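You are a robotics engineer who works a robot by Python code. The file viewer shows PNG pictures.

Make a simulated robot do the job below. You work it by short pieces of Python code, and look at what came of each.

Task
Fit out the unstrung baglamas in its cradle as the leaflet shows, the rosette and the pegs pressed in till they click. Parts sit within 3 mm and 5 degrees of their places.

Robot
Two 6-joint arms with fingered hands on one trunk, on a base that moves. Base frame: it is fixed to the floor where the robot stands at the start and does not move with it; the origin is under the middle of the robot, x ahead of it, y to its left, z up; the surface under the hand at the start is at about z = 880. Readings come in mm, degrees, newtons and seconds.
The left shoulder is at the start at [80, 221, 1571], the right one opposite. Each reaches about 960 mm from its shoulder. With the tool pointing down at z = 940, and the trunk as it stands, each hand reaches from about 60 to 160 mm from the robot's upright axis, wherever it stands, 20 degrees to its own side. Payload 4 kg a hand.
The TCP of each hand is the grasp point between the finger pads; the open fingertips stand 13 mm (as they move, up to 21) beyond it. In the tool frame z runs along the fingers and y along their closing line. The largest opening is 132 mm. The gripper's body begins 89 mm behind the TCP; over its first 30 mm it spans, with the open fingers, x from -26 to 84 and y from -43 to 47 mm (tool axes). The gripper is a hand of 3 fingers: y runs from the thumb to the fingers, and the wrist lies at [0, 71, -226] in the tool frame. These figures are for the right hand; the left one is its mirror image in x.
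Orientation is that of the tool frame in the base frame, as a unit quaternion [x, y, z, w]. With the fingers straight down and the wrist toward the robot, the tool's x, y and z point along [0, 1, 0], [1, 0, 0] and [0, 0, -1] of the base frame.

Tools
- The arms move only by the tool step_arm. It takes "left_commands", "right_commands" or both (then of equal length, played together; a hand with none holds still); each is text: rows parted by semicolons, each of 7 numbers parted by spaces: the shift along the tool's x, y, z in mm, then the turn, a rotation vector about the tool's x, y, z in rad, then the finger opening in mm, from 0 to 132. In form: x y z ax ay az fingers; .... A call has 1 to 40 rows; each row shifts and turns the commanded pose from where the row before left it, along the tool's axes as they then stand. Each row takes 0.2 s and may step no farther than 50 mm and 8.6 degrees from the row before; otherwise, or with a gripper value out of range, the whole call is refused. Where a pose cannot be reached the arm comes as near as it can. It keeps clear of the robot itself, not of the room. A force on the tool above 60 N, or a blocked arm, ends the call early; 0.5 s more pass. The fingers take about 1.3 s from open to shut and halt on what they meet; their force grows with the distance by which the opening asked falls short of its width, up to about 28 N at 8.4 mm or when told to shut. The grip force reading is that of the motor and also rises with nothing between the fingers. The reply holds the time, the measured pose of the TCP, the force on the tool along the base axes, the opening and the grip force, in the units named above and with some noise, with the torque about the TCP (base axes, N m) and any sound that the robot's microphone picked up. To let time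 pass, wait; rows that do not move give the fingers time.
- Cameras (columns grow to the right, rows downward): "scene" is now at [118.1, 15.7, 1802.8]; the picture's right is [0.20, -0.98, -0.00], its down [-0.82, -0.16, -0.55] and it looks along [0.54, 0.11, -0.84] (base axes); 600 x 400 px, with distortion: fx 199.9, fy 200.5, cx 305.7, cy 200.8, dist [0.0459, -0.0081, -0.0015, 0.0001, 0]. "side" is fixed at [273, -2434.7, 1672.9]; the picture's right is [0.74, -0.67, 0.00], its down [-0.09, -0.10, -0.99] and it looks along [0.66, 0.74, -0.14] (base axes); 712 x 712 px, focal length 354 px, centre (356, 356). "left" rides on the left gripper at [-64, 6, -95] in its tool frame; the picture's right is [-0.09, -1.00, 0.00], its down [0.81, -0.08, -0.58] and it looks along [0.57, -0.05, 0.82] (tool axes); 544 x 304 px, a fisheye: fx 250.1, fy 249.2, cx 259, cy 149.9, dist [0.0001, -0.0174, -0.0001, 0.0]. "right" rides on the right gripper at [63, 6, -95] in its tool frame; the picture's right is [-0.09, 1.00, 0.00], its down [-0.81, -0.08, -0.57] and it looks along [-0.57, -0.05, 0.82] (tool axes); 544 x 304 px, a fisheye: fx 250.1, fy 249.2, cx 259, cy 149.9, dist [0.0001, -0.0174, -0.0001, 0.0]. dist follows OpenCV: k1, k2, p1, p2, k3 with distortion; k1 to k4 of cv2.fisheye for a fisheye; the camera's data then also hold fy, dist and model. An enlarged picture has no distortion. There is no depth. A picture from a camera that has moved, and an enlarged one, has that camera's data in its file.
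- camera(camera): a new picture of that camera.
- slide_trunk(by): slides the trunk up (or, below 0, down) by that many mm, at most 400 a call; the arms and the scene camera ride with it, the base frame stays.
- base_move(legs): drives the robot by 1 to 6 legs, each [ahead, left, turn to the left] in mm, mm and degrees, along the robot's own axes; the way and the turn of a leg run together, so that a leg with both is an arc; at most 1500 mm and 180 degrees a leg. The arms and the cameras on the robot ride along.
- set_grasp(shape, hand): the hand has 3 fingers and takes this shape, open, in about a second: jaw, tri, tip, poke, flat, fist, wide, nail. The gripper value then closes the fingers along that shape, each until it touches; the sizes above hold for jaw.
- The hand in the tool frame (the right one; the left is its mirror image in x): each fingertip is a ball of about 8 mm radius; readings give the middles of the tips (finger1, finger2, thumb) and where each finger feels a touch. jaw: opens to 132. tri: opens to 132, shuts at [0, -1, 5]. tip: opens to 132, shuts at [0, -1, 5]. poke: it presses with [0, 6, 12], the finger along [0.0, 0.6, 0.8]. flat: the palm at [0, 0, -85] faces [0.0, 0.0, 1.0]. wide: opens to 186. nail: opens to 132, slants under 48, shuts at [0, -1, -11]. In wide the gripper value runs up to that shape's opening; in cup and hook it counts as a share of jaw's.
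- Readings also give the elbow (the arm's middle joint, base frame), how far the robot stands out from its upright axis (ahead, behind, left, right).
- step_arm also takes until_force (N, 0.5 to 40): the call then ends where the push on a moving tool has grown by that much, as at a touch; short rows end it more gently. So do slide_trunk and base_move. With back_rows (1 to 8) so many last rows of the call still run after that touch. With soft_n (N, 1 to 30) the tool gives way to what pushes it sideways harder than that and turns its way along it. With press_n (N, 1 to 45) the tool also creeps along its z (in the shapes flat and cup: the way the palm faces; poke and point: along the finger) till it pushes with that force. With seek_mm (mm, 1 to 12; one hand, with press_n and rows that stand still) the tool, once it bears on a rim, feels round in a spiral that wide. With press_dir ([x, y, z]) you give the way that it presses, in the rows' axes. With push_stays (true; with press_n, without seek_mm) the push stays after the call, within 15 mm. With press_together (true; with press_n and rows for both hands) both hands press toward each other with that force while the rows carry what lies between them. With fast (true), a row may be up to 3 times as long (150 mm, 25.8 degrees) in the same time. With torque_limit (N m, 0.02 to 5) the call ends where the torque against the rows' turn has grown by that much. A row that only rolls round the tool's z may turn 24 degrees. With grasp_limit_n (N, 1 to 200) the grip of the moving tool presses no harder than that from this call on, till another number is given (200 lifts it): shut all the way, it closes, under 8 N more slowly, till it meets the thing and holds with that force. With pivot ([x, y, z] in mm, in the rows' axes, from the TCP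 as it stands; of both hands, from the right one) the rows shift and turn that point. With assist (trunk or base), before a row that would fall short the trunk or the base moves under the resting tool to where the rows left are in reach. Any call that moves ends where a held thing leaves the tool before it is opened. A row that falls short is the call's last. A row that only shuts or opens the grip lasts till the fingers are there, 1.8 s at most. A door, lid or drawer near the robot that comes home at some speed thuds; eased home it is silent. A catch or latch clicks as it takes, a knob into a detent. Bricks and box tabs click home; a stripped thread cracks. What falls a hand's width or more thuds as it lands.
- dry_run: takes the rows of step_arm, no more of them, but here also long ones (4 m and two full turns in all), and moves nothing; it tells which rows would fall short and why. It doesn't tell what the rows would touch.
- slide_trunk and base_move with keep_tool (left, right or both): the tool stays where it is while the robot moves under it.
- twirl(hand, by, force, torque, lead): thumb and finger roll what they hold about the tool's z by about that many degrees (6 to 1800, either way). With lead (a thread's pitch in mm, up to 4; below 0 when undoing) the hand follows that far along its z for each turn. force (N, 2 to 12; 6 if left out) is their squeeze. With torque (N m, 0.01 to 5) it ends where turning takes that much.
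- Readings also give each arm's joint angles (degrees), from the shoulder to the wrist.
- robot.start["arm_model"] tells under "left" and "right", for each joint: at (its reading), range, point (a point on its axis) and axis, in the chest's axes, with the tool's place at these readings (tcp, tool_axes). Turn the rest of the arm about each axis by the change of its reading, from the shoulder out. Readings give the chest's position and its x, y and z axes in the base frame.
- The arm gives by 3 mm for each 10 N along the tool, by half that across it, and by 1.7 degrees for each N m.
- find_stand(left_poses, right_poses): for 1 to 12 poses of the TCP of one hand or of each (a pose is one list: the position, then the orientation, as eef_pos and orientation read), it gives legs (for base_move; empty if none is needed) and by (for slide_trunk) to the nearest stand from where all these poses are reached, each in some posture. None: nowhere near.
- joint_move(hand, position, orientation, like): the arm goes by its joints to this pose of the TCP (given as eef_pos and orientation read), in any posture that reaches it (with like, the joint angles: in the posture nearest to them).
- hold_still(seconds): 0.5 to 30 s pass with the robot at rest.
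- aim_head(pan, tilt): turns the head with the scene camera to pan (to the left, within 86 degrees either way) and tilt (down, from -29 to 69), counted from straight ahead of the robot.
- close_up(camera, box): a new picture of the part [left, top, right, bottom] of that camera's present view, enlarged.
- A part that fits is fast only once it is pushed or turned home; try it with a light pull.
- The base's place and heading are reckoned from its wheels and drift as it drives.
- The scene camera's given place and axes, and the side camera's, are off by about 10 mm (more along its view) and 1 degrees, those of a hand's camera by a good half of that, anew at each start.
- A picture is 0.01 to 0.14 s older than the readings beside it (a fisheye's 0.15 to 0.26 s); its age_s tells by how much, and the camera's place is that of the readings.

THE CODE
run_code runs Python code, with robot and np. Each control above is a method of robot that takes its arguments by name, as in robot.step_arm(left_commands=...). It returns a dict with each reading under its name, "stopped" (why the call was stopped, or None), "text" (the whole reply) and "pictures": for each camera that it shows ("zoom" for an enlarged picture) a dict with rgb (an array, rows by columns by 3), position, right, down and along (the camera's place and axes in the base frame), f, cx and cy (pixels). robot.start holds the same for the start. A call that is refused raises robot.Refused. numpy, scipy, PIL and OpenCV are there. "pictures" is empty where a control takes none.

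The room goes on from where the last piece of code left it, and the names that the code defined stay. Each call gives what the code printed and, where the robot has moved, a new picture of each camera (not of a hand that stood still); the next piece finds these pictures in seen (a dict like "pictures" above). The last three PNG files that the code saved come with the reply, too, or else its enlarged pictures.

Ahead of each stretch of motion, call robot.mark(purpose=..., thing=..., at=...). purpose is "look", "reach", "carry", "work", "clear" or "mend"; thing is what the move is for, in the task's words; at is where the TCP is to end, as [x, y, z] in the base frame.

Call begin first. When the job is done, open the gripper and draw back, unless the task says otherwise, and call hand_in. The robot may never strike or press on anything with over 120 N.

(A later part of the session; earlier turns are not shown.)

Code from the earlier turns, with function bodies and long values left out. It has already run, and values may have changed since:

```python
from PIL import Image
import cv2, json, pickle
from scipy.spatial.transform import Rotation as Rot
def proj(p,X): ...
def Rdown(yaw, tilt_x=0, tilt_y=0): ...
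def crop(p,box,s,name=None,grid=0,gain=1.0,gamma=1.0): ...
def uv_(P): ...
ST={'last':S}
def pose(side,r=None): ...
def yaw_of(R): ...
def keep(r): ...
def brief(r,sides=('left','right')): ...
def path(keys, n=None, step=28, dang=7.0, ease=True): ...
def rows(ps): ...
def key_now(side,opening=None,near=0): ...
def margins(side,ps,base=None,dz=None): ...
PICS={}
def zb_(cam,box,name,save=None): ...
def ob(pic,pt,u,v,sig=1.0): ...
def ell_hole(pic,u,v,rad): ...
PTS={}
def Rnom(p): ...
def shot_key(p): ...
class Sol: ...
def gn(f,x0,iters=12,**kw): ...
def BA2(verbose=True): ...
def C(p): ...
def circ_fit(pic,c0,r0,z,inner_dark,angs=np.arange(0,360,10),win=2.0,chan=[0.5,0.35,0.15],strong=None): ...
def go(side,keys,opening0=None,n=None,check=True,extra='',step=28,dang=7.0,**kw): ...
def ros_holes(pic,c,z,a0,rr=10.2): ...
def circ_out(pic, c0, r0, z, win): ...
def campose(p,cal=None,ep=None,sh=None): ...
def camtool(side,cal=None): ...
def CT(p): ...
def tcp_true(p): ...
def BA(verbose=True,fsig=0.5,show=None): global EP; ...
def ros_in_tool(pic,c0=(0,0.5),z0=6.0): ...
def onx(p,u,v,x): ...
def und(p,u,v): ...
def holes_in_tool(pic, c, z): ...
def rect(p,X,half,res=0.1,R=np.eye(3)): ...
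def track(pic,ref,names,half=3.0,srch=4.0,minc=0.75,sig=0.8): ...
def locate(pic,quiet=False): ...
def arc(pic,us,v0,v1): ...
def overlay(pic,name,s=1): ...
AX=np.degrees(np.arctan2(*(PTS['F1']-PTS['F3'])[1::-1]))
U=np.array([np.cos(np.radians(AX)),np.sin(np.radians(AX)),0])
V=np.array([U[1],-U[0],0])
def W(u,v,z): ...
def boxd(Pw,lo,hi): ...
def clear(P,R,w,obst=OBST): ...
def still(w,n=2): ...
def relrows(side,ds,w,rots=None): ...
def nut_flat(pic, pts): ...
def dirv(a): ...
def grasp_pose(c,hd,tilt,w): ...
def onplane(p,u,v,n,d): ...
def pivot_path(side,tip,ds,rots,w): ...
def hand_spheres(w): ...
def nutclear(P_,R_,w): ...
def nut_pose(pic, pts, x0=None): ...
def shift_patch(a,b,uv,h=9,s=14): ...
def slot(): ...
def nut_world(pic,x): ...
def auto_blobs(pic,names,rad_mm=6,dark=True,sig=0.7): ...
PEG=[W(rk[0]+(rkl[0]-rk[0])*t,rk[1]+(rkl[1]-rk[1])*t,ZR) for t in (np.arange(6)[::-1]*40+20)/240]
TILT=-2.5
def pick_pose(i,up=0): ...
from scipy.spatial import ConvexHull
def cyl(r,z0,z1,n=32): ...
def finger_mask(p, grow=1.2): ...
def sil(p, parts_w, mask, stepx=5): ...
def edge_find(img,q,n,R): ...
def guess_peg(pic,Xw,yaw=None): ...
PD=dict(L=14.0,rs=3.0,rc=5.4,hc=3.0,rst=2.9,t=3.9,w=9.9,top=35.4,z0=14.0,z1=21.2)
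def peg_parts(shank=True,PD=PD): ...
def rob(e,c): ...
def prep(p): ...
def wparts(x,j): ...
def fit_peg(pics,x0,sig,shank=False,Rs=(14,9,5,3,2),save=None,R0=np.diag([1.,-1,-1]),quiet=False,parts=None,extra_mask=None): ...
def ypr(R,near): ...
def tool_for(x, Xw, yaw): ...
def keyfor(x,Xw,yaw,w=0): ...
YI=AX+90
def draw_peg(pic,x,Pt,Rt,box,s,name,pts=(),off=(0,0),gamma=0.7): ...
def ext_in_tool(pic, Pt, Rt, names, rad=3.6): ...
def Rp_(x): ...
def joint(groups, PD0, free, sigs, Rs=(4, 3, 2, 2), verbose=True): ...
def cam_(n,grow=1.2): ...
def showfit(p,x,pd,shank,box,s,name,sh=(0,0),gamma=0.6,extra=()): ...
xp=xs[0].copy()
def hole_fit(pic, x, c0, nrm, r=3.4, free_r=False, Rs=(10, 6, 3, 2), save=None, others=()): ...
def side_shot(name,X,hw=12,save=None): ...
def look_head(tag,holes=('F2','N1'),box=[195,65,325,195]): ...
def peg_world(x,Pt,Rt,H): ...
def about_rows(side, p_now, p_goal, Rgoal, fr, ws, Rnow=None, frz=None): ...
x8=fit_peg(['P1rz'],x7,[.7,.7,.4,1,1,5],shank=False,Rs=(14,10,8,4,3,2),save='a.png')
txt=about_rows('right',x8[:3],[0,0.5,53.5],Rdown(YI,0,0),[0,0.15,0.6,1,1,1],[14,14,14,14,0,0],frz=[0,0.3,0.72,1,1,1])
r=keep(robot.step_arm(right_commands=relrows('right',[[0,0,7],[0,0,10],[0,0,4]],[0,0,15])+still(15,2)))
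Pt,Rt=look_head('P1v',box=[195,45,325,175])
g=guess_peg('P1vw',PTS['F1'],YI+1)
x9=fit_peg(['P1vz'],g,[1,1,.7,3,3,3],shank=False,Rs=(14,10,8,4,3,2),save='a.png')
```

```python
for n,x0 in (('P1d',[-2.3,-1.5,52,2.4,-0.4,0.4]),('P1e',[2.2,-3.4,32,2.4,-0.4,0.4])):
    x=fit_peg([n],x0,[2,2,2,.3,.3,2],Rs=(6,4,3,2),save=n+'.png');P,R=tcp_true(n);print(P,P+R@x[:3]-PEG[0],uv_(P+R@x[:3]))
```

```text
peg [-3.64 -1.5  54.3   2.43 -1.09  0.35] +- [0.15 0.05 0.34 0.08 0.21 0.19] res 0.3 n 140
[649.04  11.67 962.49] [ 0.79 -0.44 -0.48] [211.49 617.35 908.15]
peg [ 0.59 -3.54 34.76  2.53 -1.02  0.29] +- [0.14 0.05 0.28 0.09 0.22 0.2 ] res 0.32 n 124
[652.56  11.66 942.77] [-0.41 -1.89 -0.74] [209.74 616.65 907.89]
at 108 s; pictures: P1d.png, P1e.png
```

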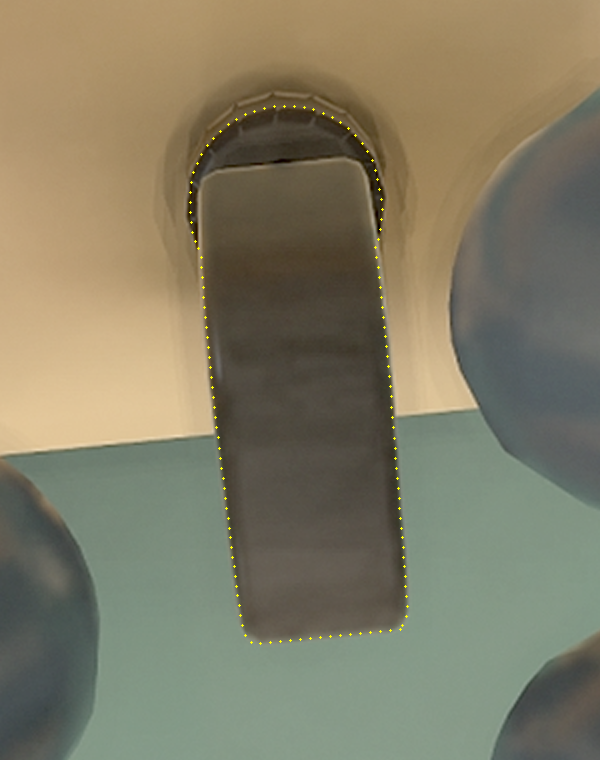

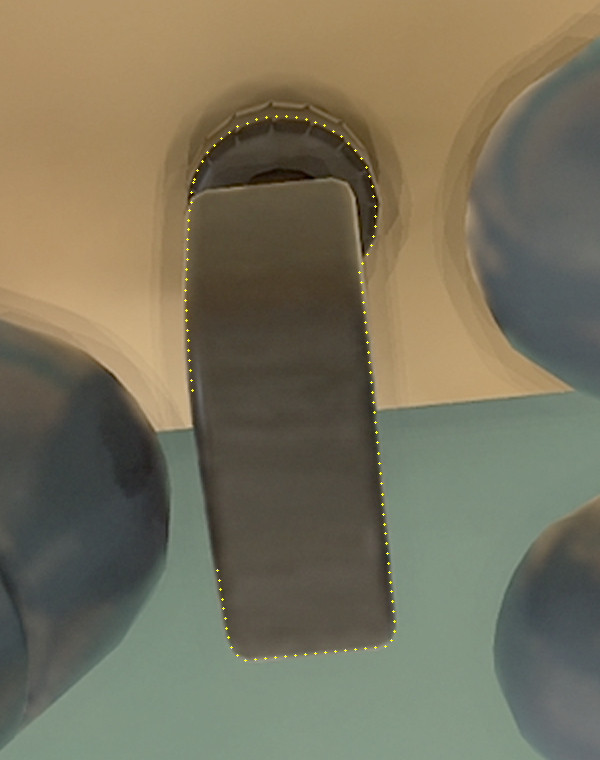

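```python
side_shot('RK1',PEG[4]+[0,0,15],8)
p=C('RK1');p['cx']+=1.25;p['cy']-=0.35
uv=proj(p,PEG[5]).astype(int);box=[uv[0]-60,uv[1]-150,uv[0]+90,uv[1]+40]
a=crop(PICS['RK1'],box,5,gamma=0.7);b=a.copy()
for i in (5,4):
    for v in peg_parts(False):
        q=proj(p,PEG[i]+v@(Rdown(AX)@np.diag([1.,-1,-1])).T);h=ConvexHull(q);pp=((q[h.vertices]-box[:2]+.5)*5-.5)
        cv2.polylines(b,[(pp*16).astype(np.int32)],True,(255,255,0),1,cv2.LINE_AA,4)
Image.fromarray(np.hstack([a,b])).save('a.png')
showfit(CT('P1f'),xp,PD,False,[170,110,340,470],3,'b.png');
```

```text
RK1 f 5661 (712, 712)
at 108 s; pictures: a.png, b.png
```

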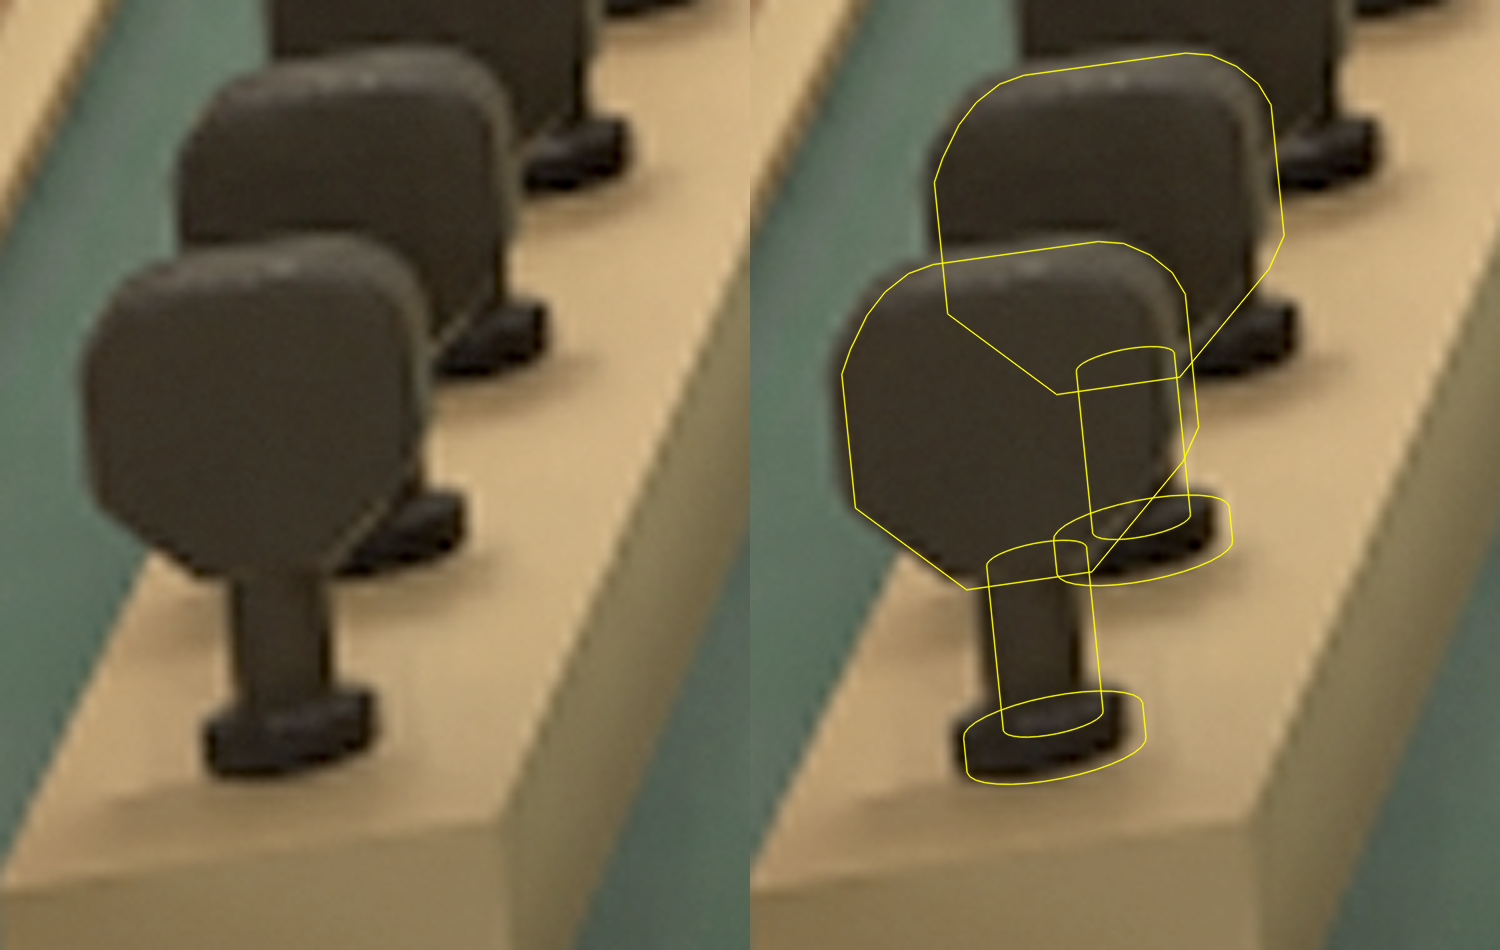

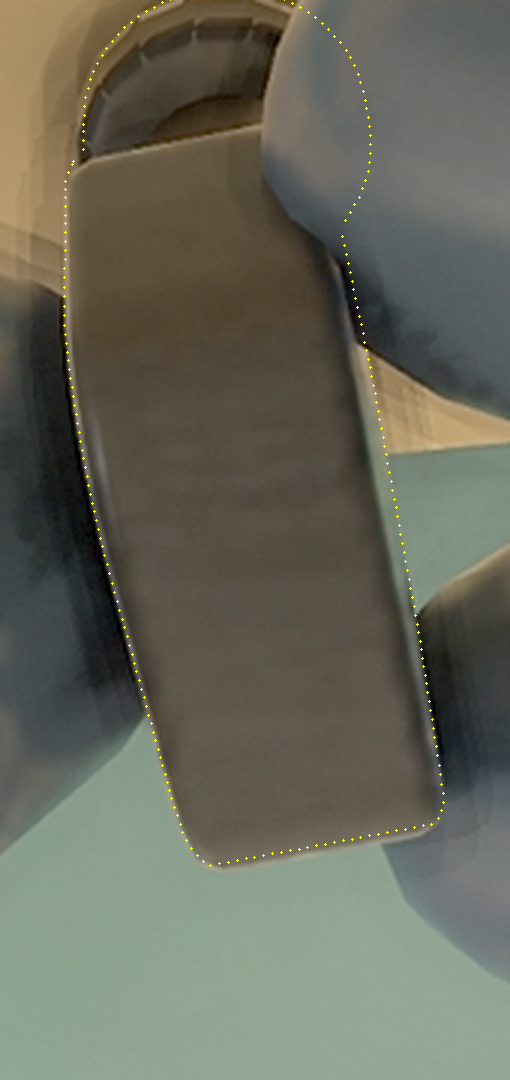

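```python
def rack_parts():
    p=peg_parts(False);p[1]=cyl(PD['rc'],PD['hc']-0.05,PD['hc']);return p
for n,x0 in (('P1d',[-2.3,-1.5,53.4,2.4,-0.4,0.4]),('P1e',[1.5,-3.4,33.5,2.4,-0.4,0.4])):
    x=fit_peg([n],x0,[2,2,2,.3,.3,2],Rs=(6,4,3,2),parts=rack_parts());P,R=tcp_true(n);print(P,P+R@x[:3]-PEG[0],uv_(P+R@x[:3]))
GRIP=np.array([-0.3,-1.9,31.8])
def pickP(i,up=0): return PEG[i]+[0,0,0.3+up]-Rdown(AX,TILT,0)@GRIP
def to_rack(i,Hfrom):
    Pn=pose('right')[0];u0,v0=uv_(Pn)[:2];e=pickP(i,0);u1,v1=uv_(e)[:2]
    return [(W(u0+(u1-u0)*0.25,v0-45,1024),140,-1,0,15),(W(u0+(u1-u0)*0.85,v1+22,985),90,TILT,0,15),(pickP(i,22),AX+1,TILT,0,15),(pickP(i,9),AX,TILT,0,15)]
def tips_track(ps,pts=((12,17,15.5),(-12,17,15.5),(0,-18,15.5))):
    for P,R,g in ps: print(round(yaw_of(R)),[tuple(np.r_[uv_(P+R@t)[:2],(P+R@t)[2]].round(0).astype(int).tolist()) for t in pts])
keys=to_rack(1,'F1');ps=path([key_now('right',15,near=160)]+keys);print(len(ps),margins('right',ps));tips_track(ps)
```

```text
peg [-2.35 -1.43 53.11  2.42 -0.11  0.33] +- [0.12 0.05 0.31 0.08 0.21 0.2 ] res 0.2 n 140
[649.04  11.67 962.49] [-0.43 -0.04  0.73] [211.5  616.06 909.36]
peg [ 1.97 -3.37 33.49  2.39 -0.15  0.37] +- [0.12 0.05 0.26 0.09 0.23 0.2 ] res 0.22 n 123
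[652.56  11.66 942.77] [-1.7  -1.36  0.54] [209.85 615.27 909.17]
19 (array([20., 25., 30., 35., 41., 39., 36., 31., 27., 23., 19., 16., 13., 10.,  8.,  6.,  5.,  6.,  7.]), array([ -42.,   29.,    0.,   54.,  -28., -108.,  -51.]))
162 [(77, 741, 1007), (101, 741, 1007), (89, 776, 1007)]
159 [(81, 733, 1008), (105, 734, 1008), (91, 768, 1008)]
155 [(86, 724, 1008), (110, 727, 1008), (94, 760, 1008)]
150 [(92, 713, 1009), (115, 718, 1009), (97, 750, 1008)]
145 [(98, 703, 1009), (121, 710, 1009), (100, 740, 1008)]
140 [(106, 692, 1009), (128, 701, 1009), (104, 729, 1008)]
134 [(114, 681, 1008), (135, 693, 1008), (108, 718, 1007)]
127 [(123, 671, 1005), (143, 684, 1005), (113, 706, 1004)]
121 [(133, 661, 1000), (151, 676, 1000), (118, 695, 999)]
114 [(142, 651, 995), (158, 669, 995), (124, 683, 993)]
107 [(152, 642, 988), (165, 661, 988), (130, 671, 987)]
100 [(161, 633, 981), (172, 655, 981), (135, 660, 980)]
94 [(168, 626, 974), (177, 648, 974), (140, 650, 973)]
88 [(175, 619, 968), (182, 642, 968), (145, 640, 967)]
82 [(182, 612, 962), (186, 636, 962), (149, 630, 961)]
77 [(187, 606, 956), (189, 630, 956), (153, 621, 955)]
73 [(189, 604, 950), (190, 628, 950), (155, 617, 948)]
72 [(190, 604, 943), (190, 628, 943), (155, 616, 941)]
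72 [(190, 604, 935), (190, 628, 935), (155, 616, 934)]
at 108 s; pictures: none, as the robot has not moved
```

```python
PEG=[np.array(p)+[0,0,0.6]-0.6*V for p in PEG] if not ST.get('pegfix') else PEG;ST['pegfix']=True
def pickP(i,up=0): return PEG[i]+[0,0,up]-Rdown(AX,TILT,0)@GRIP
def see_rack(i,tag,save='a.png',x0=None,sig=[2.5,2.5,.8,.4,.4,2.5]):
    zb_('right',[200,65,320,185],tag);g=guess_peg(tag,PEG[i]) if x0 is None else x0;print('guess',g)
    x=fit_peg([tag],g,sig,Rs=(20,14,9,5,3,2),parts=rack_parts(),save=save);P,R=tcp_true(tag);print('  peg - map',uv_(P+R@x[:3])-uv_(PEG[i]));return x
robot.mark(purpose='reach',thing='peg 2',at=list(map(float,pickP(1))))
r=go('right',to_rack(1,'F1'),opening0=15,extra=still(15,2))
xr=see_rack(1,'P2a')
```

```text
t 112.3 stopped None
  right [638.2 -27.7 948. ] yaw 72.1 z [ 0.02  0.04 -1.  ] F [0.1, -0.3, 0.0] T [-0.01, 0.01, 0.01] w 14.5 g 0.1 q [-42.7, 28.0, 0.0, 55.0, -28.7, -107.9, -50.6]
  > left_mean force: [-0.05, -0.15, 0.01]
  > right_mean force: [0.24, 0.32, -0.08]
  > right joints allow a turn about the tool's z of: [30.0, -120.0]
  rows 18 min margin 5.0 err [-0.54 -2.23 -2.08] tips [[12.2, 15.6, 4.8], [-11.2, 16.2, 4.5], [-0.1, -15.7, 4.0]]
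P2a f 1067 (544, 544)
guess [-0.93  0.06 38.87  2.22  0.24 -0.02]
peg [-0.42 -1.31 39.85  2.14  0.36 -0.2 ] +- [0.12 0.05 0.28 0.09 0.26 0.21] res 0.16 n 131
  peg - map [-1.33 -0.5  -1.04]
at 112 s; pictures: scene, right, side, a.png
```

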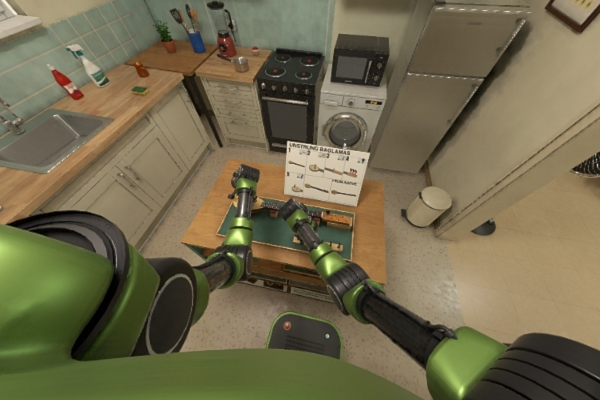

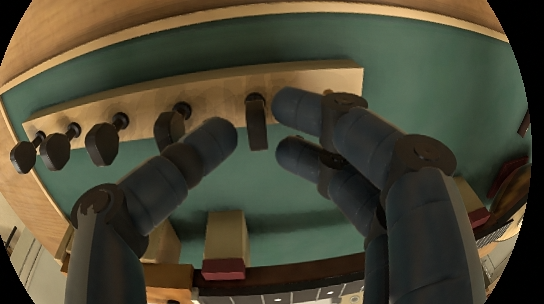

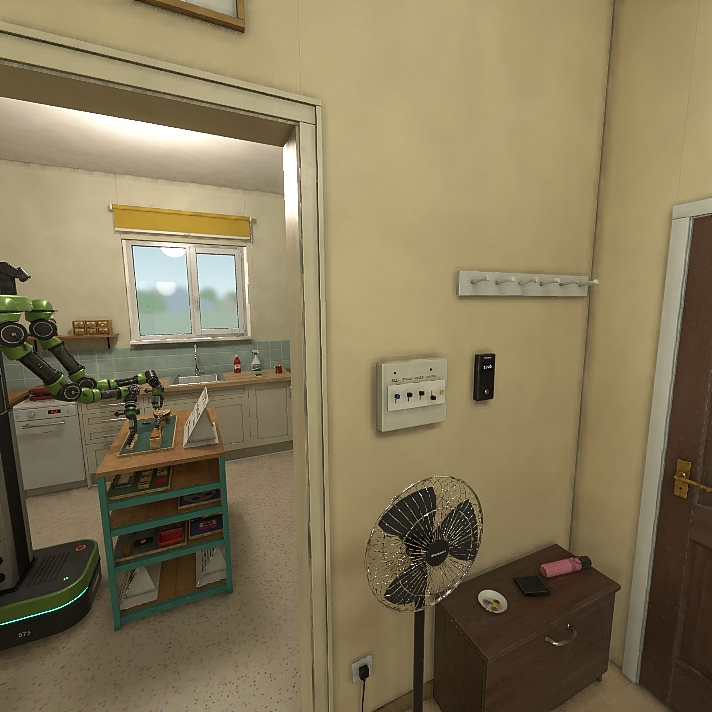

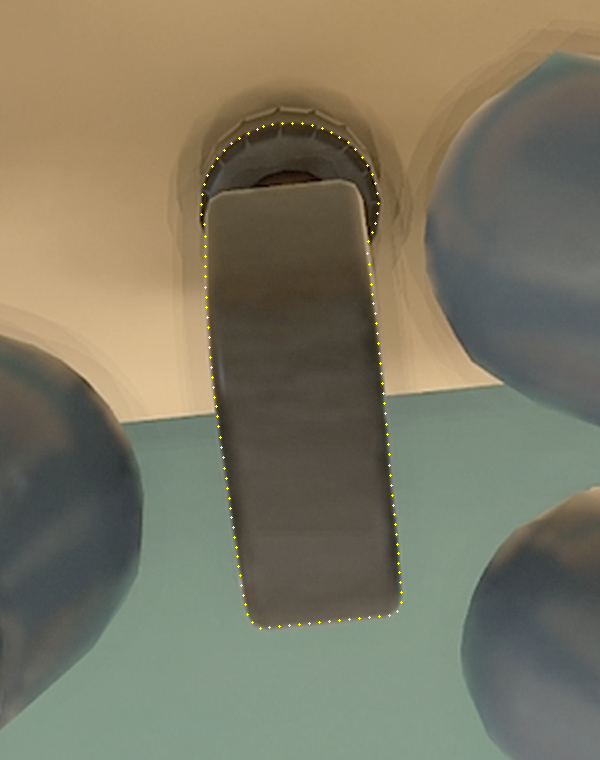

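```python
WG=4.0
def grab(xr,tag,w0=15):
    d=xr[:3]-GRIP
    txt='%.2f %.2f %.2f 0 0 0 %g; 0 0 %.2f 0 0 0 %g; 0 0 0 0 0 0 10; 0 0 0 0 0 0 %g'%(d[0],d[1],d[2]*0.6,w0,d[2]*0.4,w0,WG)+still(WG,2)
    r=keep(robot.step_arm(right_commands=txt,grasp_limit_n=8));brief(r,('right',));print(r['right_fingertips']);ST['open_right']=WG
    zb_('right',[200,65,320,185],tag)
    return fit_peg([tag],np.r_[GRIP,xr[3:]],[1.5,1.5,.6,1,1,5],Rs=(14,9,5,3,2),parts=rack_parts(),save='a.png')
xg=grab(xr,'P2b')
```

```text
t 114.6 stopped None
  right [639.9 -26.7 940.1] yaw 72.1 z [ 0.02  0.04 -1.  ] F [0.5, -0.6, 0.3] T [0.02, -0.04, -0.01] w 7.8 g 7.5 q [-42.7, 28.9, 0.0, 52.1, -28.4, -106.2, -49.6]
  > left_mean force: [0.18, -0.04, -0.01]
  > right_mean force: [0.17, -0.14, 0.13]
  > right_touch: [[10.8, 3.9, 3.6], [-7.9, 5.9, 4.2], [0.9, -2.3, 3.9]]
  > right joints allow a turn about the tool's z of: [220.0, -120.0]
[[12.2, 9.8, 3.0], [-11.5, 10.8, 4.9], [-0.3, -11.1, 2.3]]
P2b f 1067 (544, 544)
peg [ 1.05 -2.98 31.04  5.47  1.63 -5.34] +- [0.15 0.08 0.36 0.13 0.36 0.3 ] res 0.2 n 65
at 115 s; pictures: scene, right, side, a.png
```

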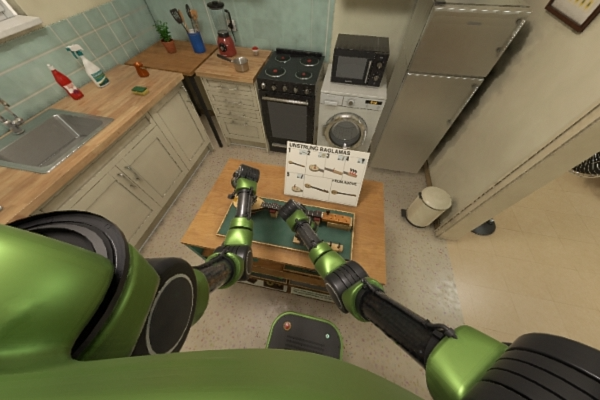

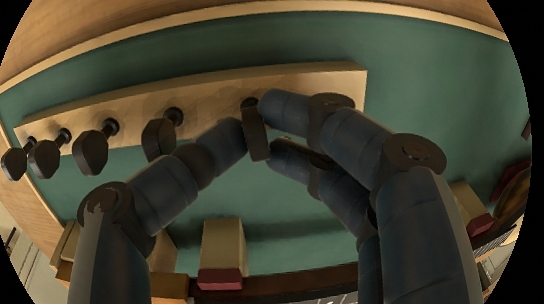

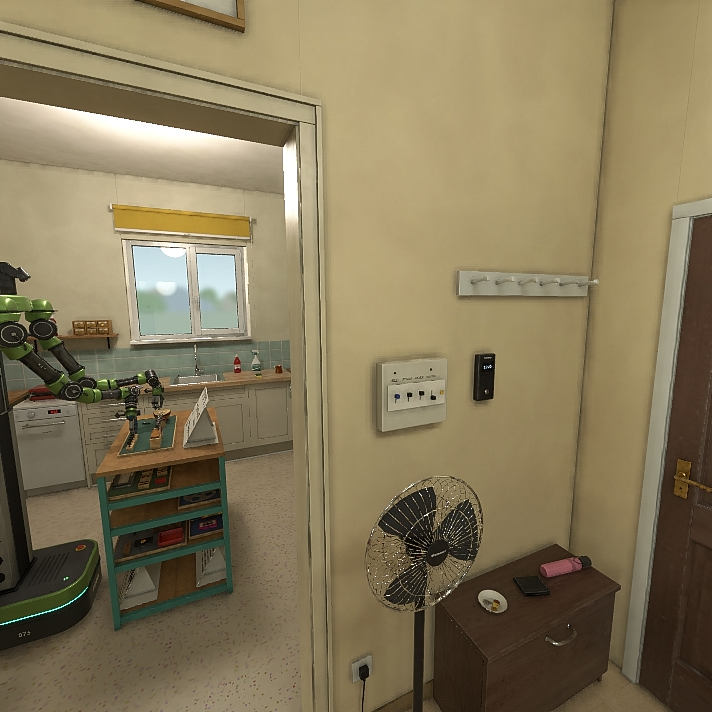

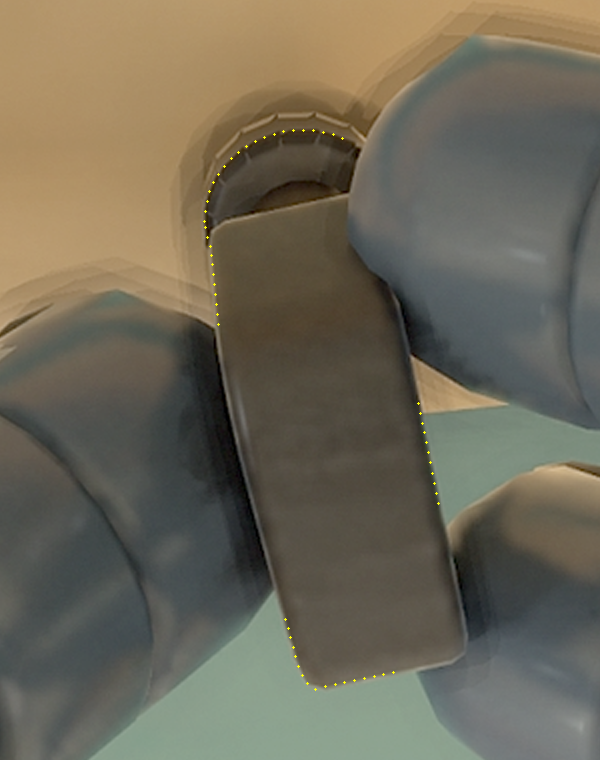

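```python
HB=0.55*U
def carry_keys(i,H,x,up=24,tipz=None):
    P0=pose('right')[0];k=key_now('right',WG,near=72);u0,v0=uv_(P0)[:2];kend=keyfor(x,PTS[H]+HB+[0,0,up],YI,WG);u1,v1=uv_(kend[0])[:2]
    return [(P0+[0,0,11],k[1],k[2],k[3],WG),(P0+[0,0,22],k[1],k[2],k[3],WG),(W(u0+(u1-u0)*0.1,645,986),88,k[2],0,WG),(W(u0+(u1-u0)*0.8,v1-48,kend[0][2]+4),135,kend[2],kend[3],WG),kend]
xg2=xg.copy();xg2[3]=4.5;xg2[1]=-2.6
keys=carry_keys(1,'F2',xg2);ps=path([key_now('right',WG,near=72)]+keys);print(margins('right',ps));tips_track(ps,((1,-3.5,47.5),(12,11,15.5),(-12,11,15.5),(0,-12,15.5)))
```

```text
(array([ 9.,  8.,  7.,  6.,  5.,  7., 10., 13., 16., 19., 23., 27., 31., 34., 38., 40., 34., 29., 25., 21.]), array([ -21.,   23.,    0.,   74.,  -15.,  -65., -151.]))
72 [(170, 616, 892), (183, 605, 925), (183, 629, 925), (160, 617, 924)]
72 [(170, 616, 899), (183, 605, 931), (183, 629, 931), (160, 617, 930)]
72 [(170, 616, 906), (183, 605, 938), (183, 629, 938), (160, 617, 937)]
72 [(170, 616, 914), (183, 605, 946), (183, 629, 947), (160, 617, 946)]
74 [(169, 620, 922), (182, 608, 954), (182, 632, 954), (159, 621, 953)]
79 [(165, 629, 929), (177, 617, 962), (180, 641, 962), (156, 632, 961)]
86 [(160, 641, 936), (170, 627, 969), (176, 650, 969), (151, 644, 968)]
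92 [(153, 650, 942), (162, 635, 975), (170, 658, 975), (144, 654, 974)]
98 [(144, 658, 949), (151, 642, 981), (161, 664, 981), (135, 663, 980)]
104 [(132, 666, 955), (137, 650, 988), (150, 670, 988), (124, 673, 986)]
111 [(119, 675, 961), (122, 658, 993), (137, 677, 994), (112, 682, 992)]
117 [(106, 683, 966), (107, 666, 999), (124, 683, 999), (99, 691, 997)]
124 [(94, 692, 970), (92, 675, 1002), (111, 690, 1003), (88, 701, 1001)]
130 [(83, 700, 972), (79, 684, 1005), (100, 697, 1005), (77, 710, 1003)]
136 [(74, 709, 973), (69, 693, 1005), (90, 704, 1006), (69, 719, 1004)]
141 [(67, 719, 973), (61, 704, 1005), (83, 712, 1006), (63, 729, 1004)]
146 [(62, 729, 972), (54, 714, 1005), (77, 721, 1005), (59, 740, 1003)]
150 [(57, 739, 971), (48, 725, 1004), (72, 730, 1005), (55, 750, 1003)]
154 [(54, 748, 970), (44, 735, 1003), (67, 738, 1003), (52, 759, 1001)]
157 [(51, 756, 969), (40, 743, 1001), (64, 746, 1002), (50, 767, 1000)]
at 115 s; pictures: none, as the robot has not moved
```

```python
def see_hover(tag,H,x0,holes,sig=[1.5,1.5,.5,2.5,1.5,3],Rs=(12,8,5,3,2),side=True):
    Pt,Rt=look_head(tag,holes,box=[195,55,325,185])
    x=fit_peg([tag+'z'],x0,sig,shank=True,Rs=Rs)
    c=hole_fit(tag+'z',x,Rt.T@(PTS[H]+HB-Pt),Rt.T@[0,0,1.],r=3.46,Rs=(8,5,3,2))
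    p=CT(tag+'z');th=np.radians(np.arange(0,360,10))[:,None];ring=c+3.46*(np.cos(th)*(Rt.T@U)+np.sin(th)*(Rt.T@V))
    showfit(p,x,PD,True,[150,90,350,470],2,'a.png',extra=[ring])
    tip=x[:3]+Rp_(x)@[0,0,-PD['L']];d=Rt@(c-tip);a=ypr(Rt@Rot.from_rotvec(x[3:],degrees=True).as_matrix(),162)
    print('tip->hole u %.2f v %.2f z %.2f; yaw err %.1f lean'%(d@U,d@V,d[2],a[0]-YI),a[1:])
    if side:
        side_shot(tag+'s',PTS[H]+[0,0,20],8);q=C(tag+'s');q['cx']+=1.25;q['cy']-=0.35
        q.update(position=Rt.T@(q['position']-Pt),right=Rt.T@q['right'],down=Rt.T@q['down'],along=Rt.T@q['along'])
        uv=proj(q,c).astype(int);showfit(q,x,PD,True,[uv[0]-60,uv[1]-175,uv[0]+50,uv[1]+15],4,'b.png',extra=[ring[::3]])
    return x,d,Rt
robot.mark(purpose='carry',thing='peg 2',at=list(map(float,PTS['F2']+[0,0,36])))
r=go('right',keys,opening0=WG,extra=still(WG,2))
x,d,Rt=see_hover('P2c','F2',xg2,('F3','N2'))
```

```text
t 118.9 stopped None
  right [ 734.3 -184.1 1016. ] yaw 156.6 z [-0.06  0.06 -1.  ] F [0.2, 1.3, -0.2] T [0.0, 0.01, 0.01] w 7.4 g 8.0 q [-21.0, 22.5, 0.0, 75.3, -15.0, -65.1, -151.1]
  > left_mean force: [0.35, -0.26, -0.09]
  > right_mean force: [0.59, 0.36, -0.35]
  > right_touch: [[11.6, 3.1, 4.1], [-8.2, 5.5, 4.1], [1.2, -3.0, 4.1]]
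  > right joints allow a turn about the tool's z of: [110.0, -10.0]
  rows 19 min margin 5.0 err [-1.1   0.38 -0.29] tips [[12.2, 9.8, 3.0], [-11.5, 10.8, 4.9], [-0.3, -11.1, 2.3]]
P2cz f 971 (544, 544)
P2cw f 455 (544, 544)
F3 [-7.7  0.2]; N2 [-7.4  3.2]; 
dot1 [-2.1  0.7]; dot2 [-1.   0.8]; 
shot [ 1.79 -0.43  0.3   0.   -0.07  0.2 ] max res 3.1 tcp [ 732.86 -183.08 1015.43] reading [734.3, -184.1, 1016.0]
peg [ 1.4  -2.72 30.23  5.51  1.01 -5.62] +- [0.18 0.05 0.34 0.09 0.26 0.36] res 0.28 n 70
hole [ 2.18 -7.55 53.84] r 3.45 n 46 moved [-0.   0.4]
tip->hole u -0.61 v 2.63 z -7.73; yaw err -0.1 lean [ 1.25 -0.88]
P2cs f 5661 (712, 712)
at 119 s; pictures: scene, right, side, a.png, b.png
```

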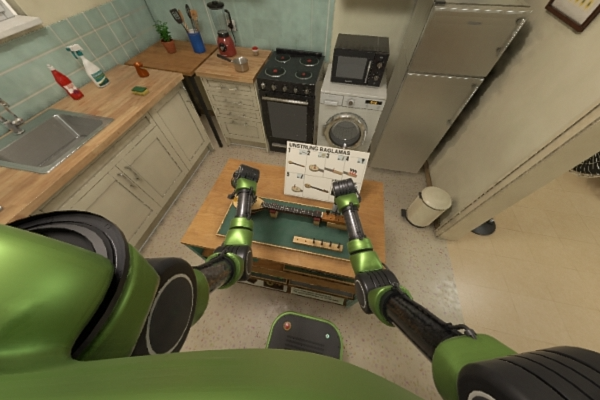

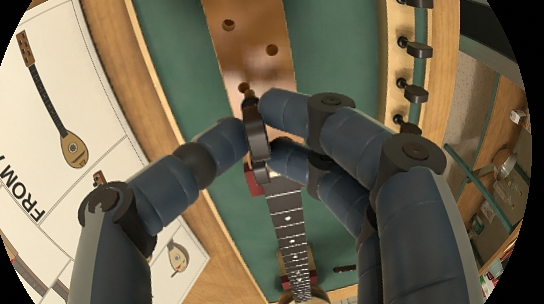

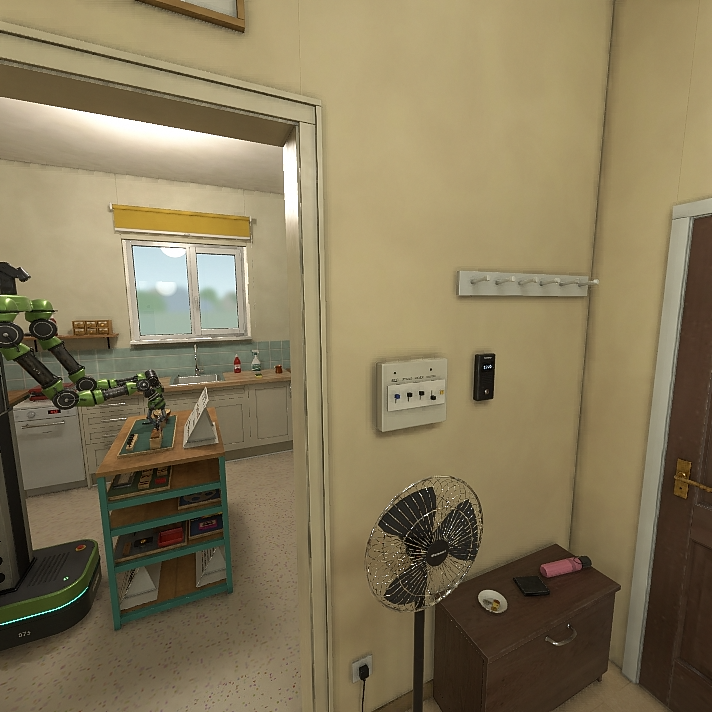

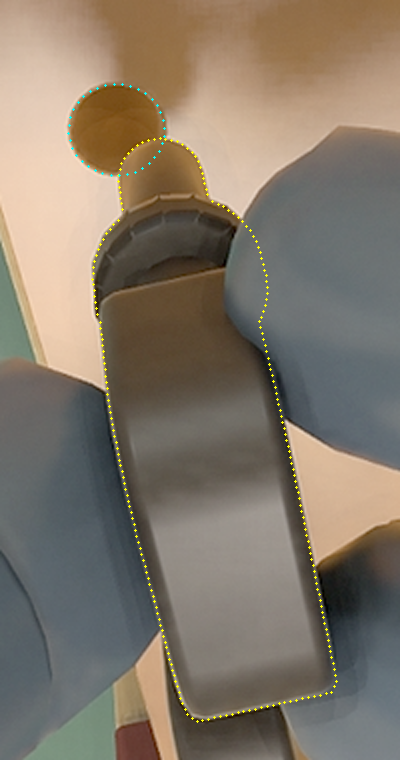

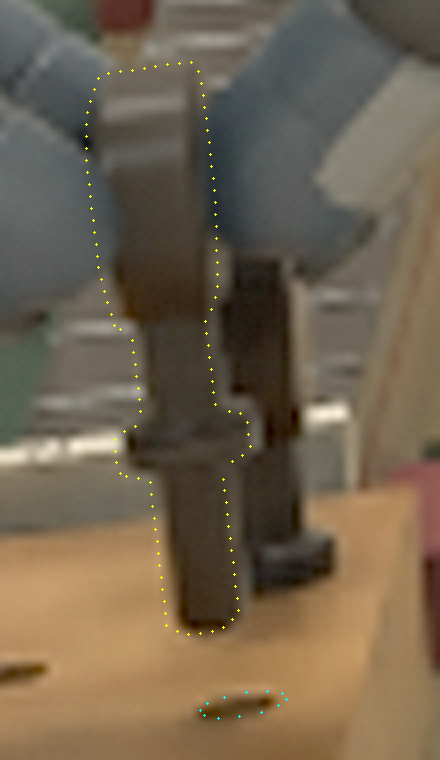

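```python
def align(x,d,Rt,gap=2.5,bias=(0,0),yawadd=0):
    tip=x[:3]+Rp_(x)@[0,0,-PD['L']];Rg=Rdown(YI+yawadd)@Rot.from_rotvec(x[3:],degrees=True).as_matrix().T;rv=Rot.from_matrix(Rg@Rt.T).as_rotvec()
    dd=d+[0,0,gap]+bias[0]*U+bias[1]*V;ps=[(np.zeros(3),Rt,WG)]
    for f,fz in ((0.65,0.5),(1,1)):
        R=Rot.from_rotvec(rv*f).as_matrix()@Rt;ps.append((Rt@tip+dd*[f,f,fz]-R@tip,R,WG))
    r=keep(robot.step_arm(right_commands=rows(ps)+still(WG,2)));brief(r,('right',));return r
r=align(x,d,Rt,bias=(0,-0.8))
x,d,Rt=see_hover('P2d','F2',x,('F3','N2'),sig=[1,1,.2,1,1,1],Rs=(4,3,2))
```

```text
t 119.8 stopped None
  right [ 736.7 -184.8 1010.7] yaw 157.2 z [-0.09  0.05 -0.99] F [0.1, -0.4, -1.1] T [0.0, 0.02, 0.0] w 7.4 g 7.9 q [-20.9, 24.1, 0.0, 72.3, -14.9, -65.3, -151.8]
  > left_mean force: [-0.05, -0.16, 0.1]
  > right_mean force: [0.67, -0.36, -0.12]
  > right_touch: [[11.2, 4.1, 3.2], [-7.9, 6.3, 4.2], [0.9, -3.2, 4.1]]
  > right joints allow a turn about the tool's z of: [100.0, -10.0]
P2dz f 971 (544, 544)
P2dw f 455 (544, 544)
F3 [ 0.6 -5.1]; N2 [ 0.7 -0.4]; 
dot1 [ 0.2 -1.5]; dot2 [ 0.3 -1.2]; 
shot [-0.17  0.57  0.35 -0.04  0.01 -0.03] max res 3.6 tcp [ 736.16 -184.17 1010.77] reading [736.7, -184.8, 1010.7]
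peg [ 1.45 -2.72 30.15  5.59  0.97 -5.99] +- [0.1  0.05 0.18 0.09 0.2  0.32] res 0.21 n 70
hole [ 1.4  -4.56 49.41] r 3.47 n 36 moved [-0.1   0.02]
tip->hole u 0.29 v -0.04 z -3.15; yaw err 1.0 lean [-0.14 -0.08]
P2ds f 5661 (712, 712)
at 120 s; pictures: scene, right, side, a.png, b.png
```

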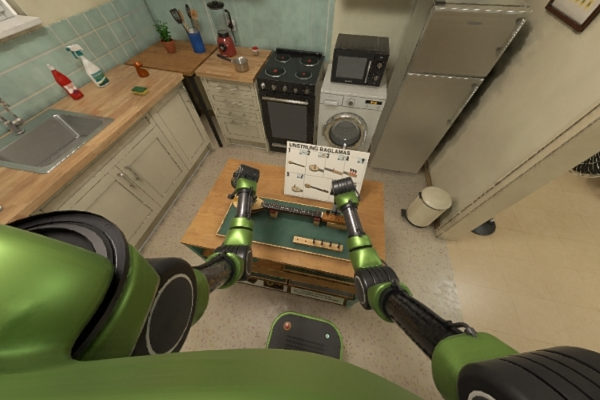

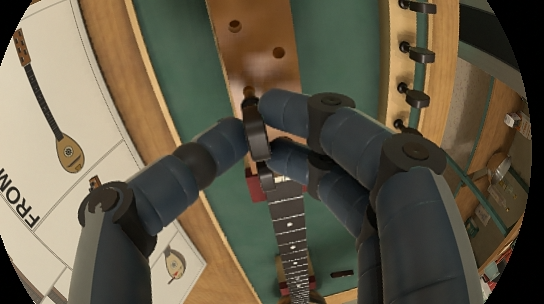

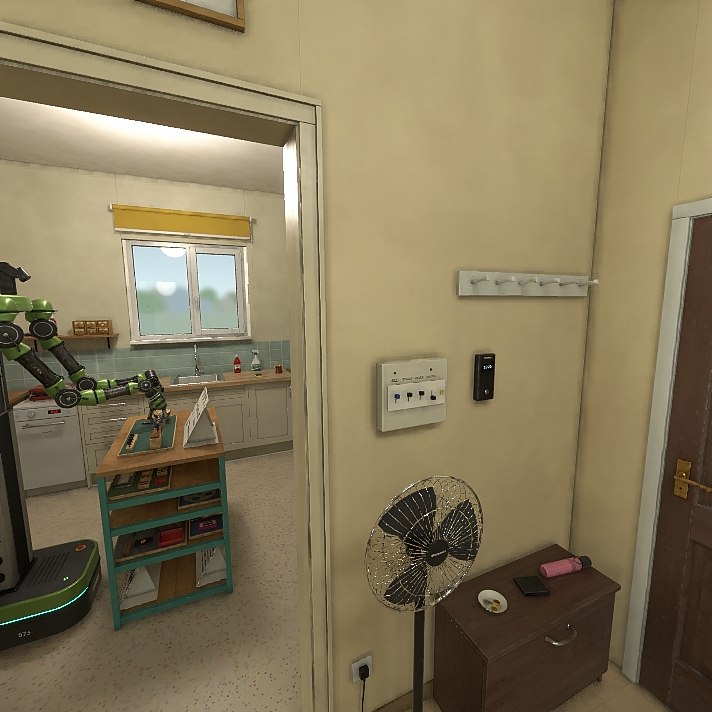

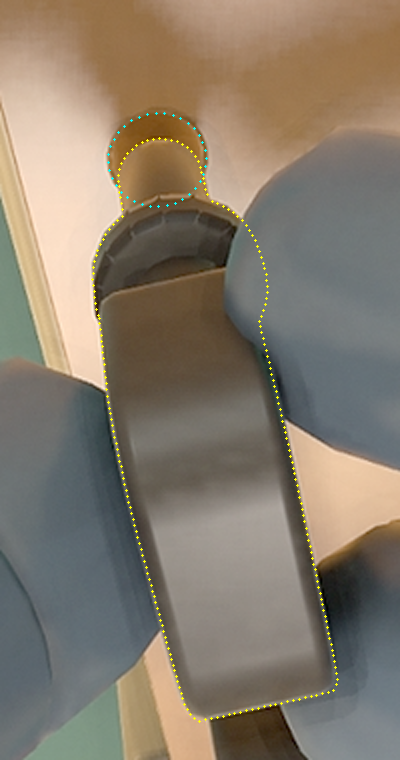

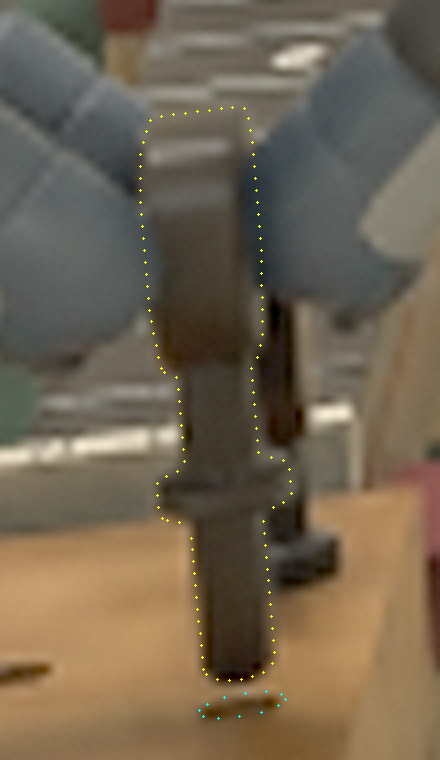

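```python
def insert(x,d,Rt,tag,H,holes,yaw=0.0):
    h=d*[1,1,0];D=-d[2]+11.6;a=np.radians(yaw);rest=D-5.4
    ds=[h+[0,0,-1.8],[0,0,-1.8],[0,0,-1.8]]+[[0,0,-rest*f] for f in (0.3,0.3,0.25,0.15)]
    r=keep(robot.step_arm(right_commands=relrows('right',ds,WG,rots=[[0,0,a]]+[[0,0,0]]*6)+still(WG,2),until_force=4));brief(r,('right',));print(r['right_fingertips'])
    Pt,Rt=look_head(tag,holes)
    x=fit_peg([tag+'z'],x,[.7,.7,.4,1,1,3],shank=False,Rs=(8,4,3,2),save='a.png');o,a=peg_world(x,Pt,Rt,H)
    side_shot(tag+'s',PTS[H]+[0,0,20],8);crop(PICS[tag+'s'],[290,270,470,460],3,'b.png',grid=10,gamma=0.7)
    return x,o,a
x,o,a=insert(x,d,Rt,'P2e','F2',('F3','N2'),yaw=-1.2)
```

```text
t 121.8 stopped None
  right [ 737.4 -183.8  997.7] yaw 155.5 z [-0.09  0.05 -0.99] F [0.0, -0.3, 2.5] T [0.01, 0.0, 0.03] w 7.4 g 8.2 q [-21.1, 24.4, 0.0, 69.5, -16.2, -63.5, -149.2]
  > left_mean force: [-0.14, 0.25, 0.25]
  > right_mean force: [0.26, 0.38, 2.39]
  > right_touch: [[10.9, 4.1, 4.4], [-7.5, 6.1, 4.2], [1.4, -3.2, 4.2]]
  > right joints allow a turn about the tool's z of: [90.0, -10.0]
[[12.2, 9.8, 3.0], [-12.1, 10.7, 4.6], [-0.3, -11.1, 2.3]]
P2ez f 981 (544, 544)
P2ew f 455 (544, 544)
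F3 [-0.6 -2.2]; N2 [-1.   2.8]; 
dot1 [-1.2 -0.7]; 
shot [ 0.16  0.11 -0.06 -0.02  0.05 -0.06] max res 4.7 tcp [ 736.73 -183.3   997.48] reading [737.4, -183.8, 997.7]
peg [ 1.76 -2.67 29.87  5.26  1.75 -5.65] +- [0.14 0.08 0.3  0.14 0.34 0.33] res 0.25 n 64
collar - hole: u 1.00 v 0.26 z 6.35; yaw err -0.8, lean [-0.6   0.79]
P2es f 5661 (712, 712)
at 122 s; pictures: scene, right, side, a.png, b.png
```

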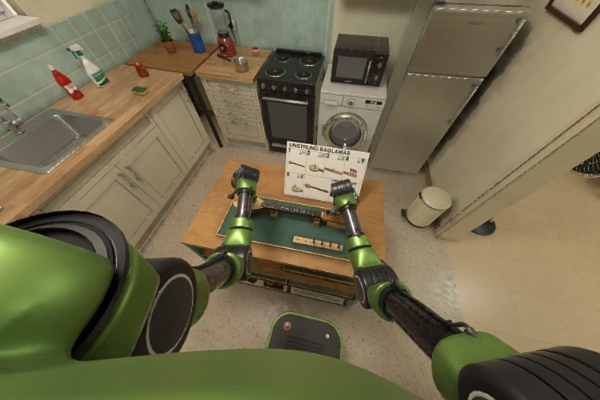

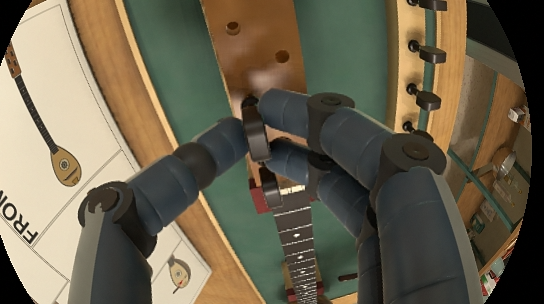

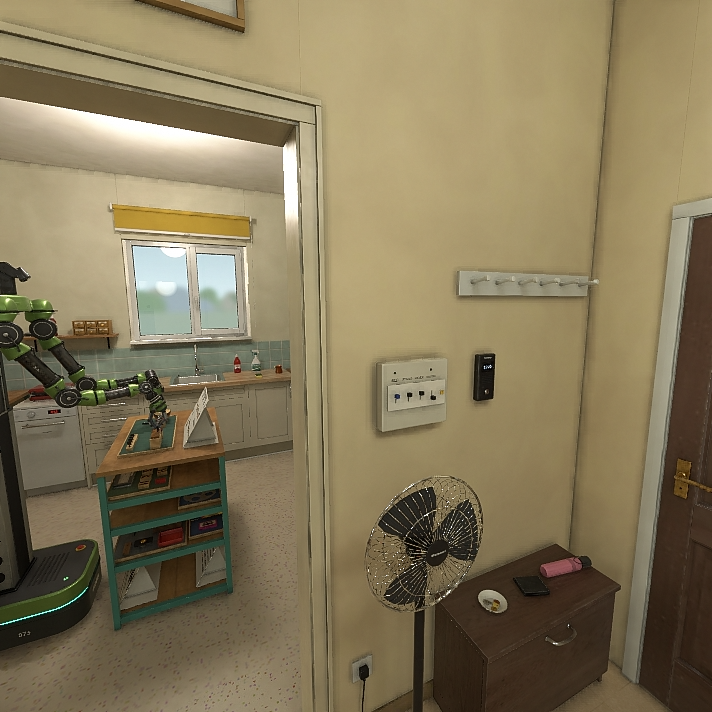

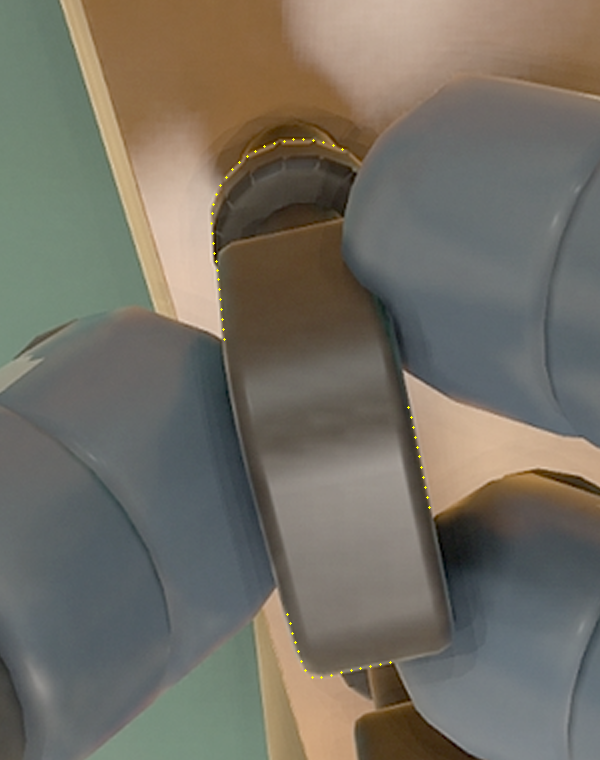

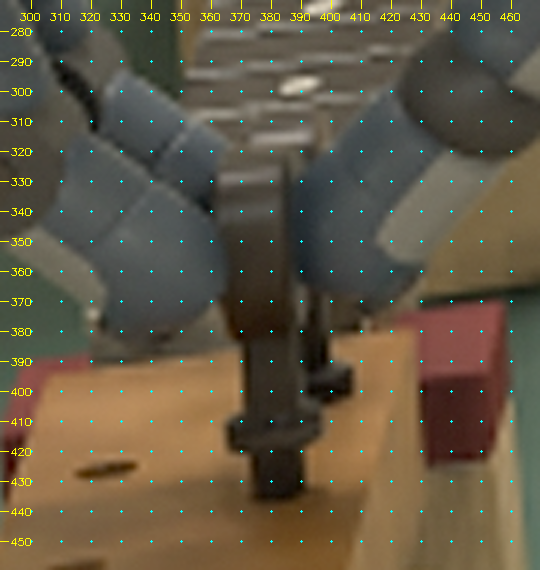

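```python
def over_top(x,H,name,wrel=14):
    robot.mark(purpose='reach',thing=name,at=list(map(float,PTS[H]+[0,0,59])))
    txt=about_rows('right',x[:3],[0,0.8,53.0],Rdown(YI,0,0),[0,0.15,0.6,1,1],[wrel]*4+[0],frz=[0,0.3,0.72,1,1])
    r=keep(robot.step_arm(right_commands=txt+still(0,1),grasp_limit_n=200));brief(r,('right',));print(r['right_fingertips']);ST['open_right']=0;return r
def press_home(H,name,n=15):
    robot.mark(purpose='work',thing=name,at=list(map(float,PTS[H]+[0,0,47])))
    r=keep(robot.step_arm(right_commands='; '.join(['0 %.2f 0 0 0 0 0'%y for y in (0,0,.2,.3,.3,.2,.2,0,0,0)]),press_n=n));brief(r,('right',));print(r['right_fingertips']);return r
r=over_top(x,'F2','peg 2')
Pt,Rt=look_head('P2f',('F3','N2'),box=[195,45,325,175]);print(guess_peg('P2fw',PTS['F2']+HB+[0,0,6.3],YI))
Image.fromarray(PICS['P2fz']['rgb']).save('a.png')
side_shot('P2fs',PTS['F2']+[0,0,20],8);crop(PICS['P2fs'],[290,240,470,450],3,'b.png',grid=10,gamma=0.7);
```

```text
t 124.9 stopped None
  right [ 736.  -185.8 1020.6] yaw 162.3 z [-0. -0. -1.] F [-0.1, 0.3, 0.1] T [-0.01, 0.02, 0.04] w 0.1 g 27.9 q [-21.6, 20.2, 0.0, 78.7, -15.2, -61.7, -156.4]
  > left_mean force: [0.0, 0.13, 0.11]
  > right_mean force: [-0.06, 0.04, 0.31]
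  > right joints allow a turn about the tool's z of: [140.0, -10.0]
[[11.8, 0.5, 2.4], [-11.8, 1.2, 2.8], [0.4, 0.9, 0.5]]
P2fz f 958 (544, 544)
P2fw f 455 (544, 544)
F3 [-0.8 -0.7]; N2 [-2.4  4.1]; 
dot1 [-1.7  0.7]; dot2 [-1.5  0.6]; 
shot [ 0.41 -0.29  0.01  0.01  0.05 -0.07] max res 4.3 tcp [ 735.19 -185.83 1019.59] reading [736.0, -185.8, 1020.6]
[-1.26 -0.02 52.15  0.15 -0.21  0.28]
P2fs f 5661 (712, 712)
at 125 s; pictures: scene, right, side, a.png, b.png
```

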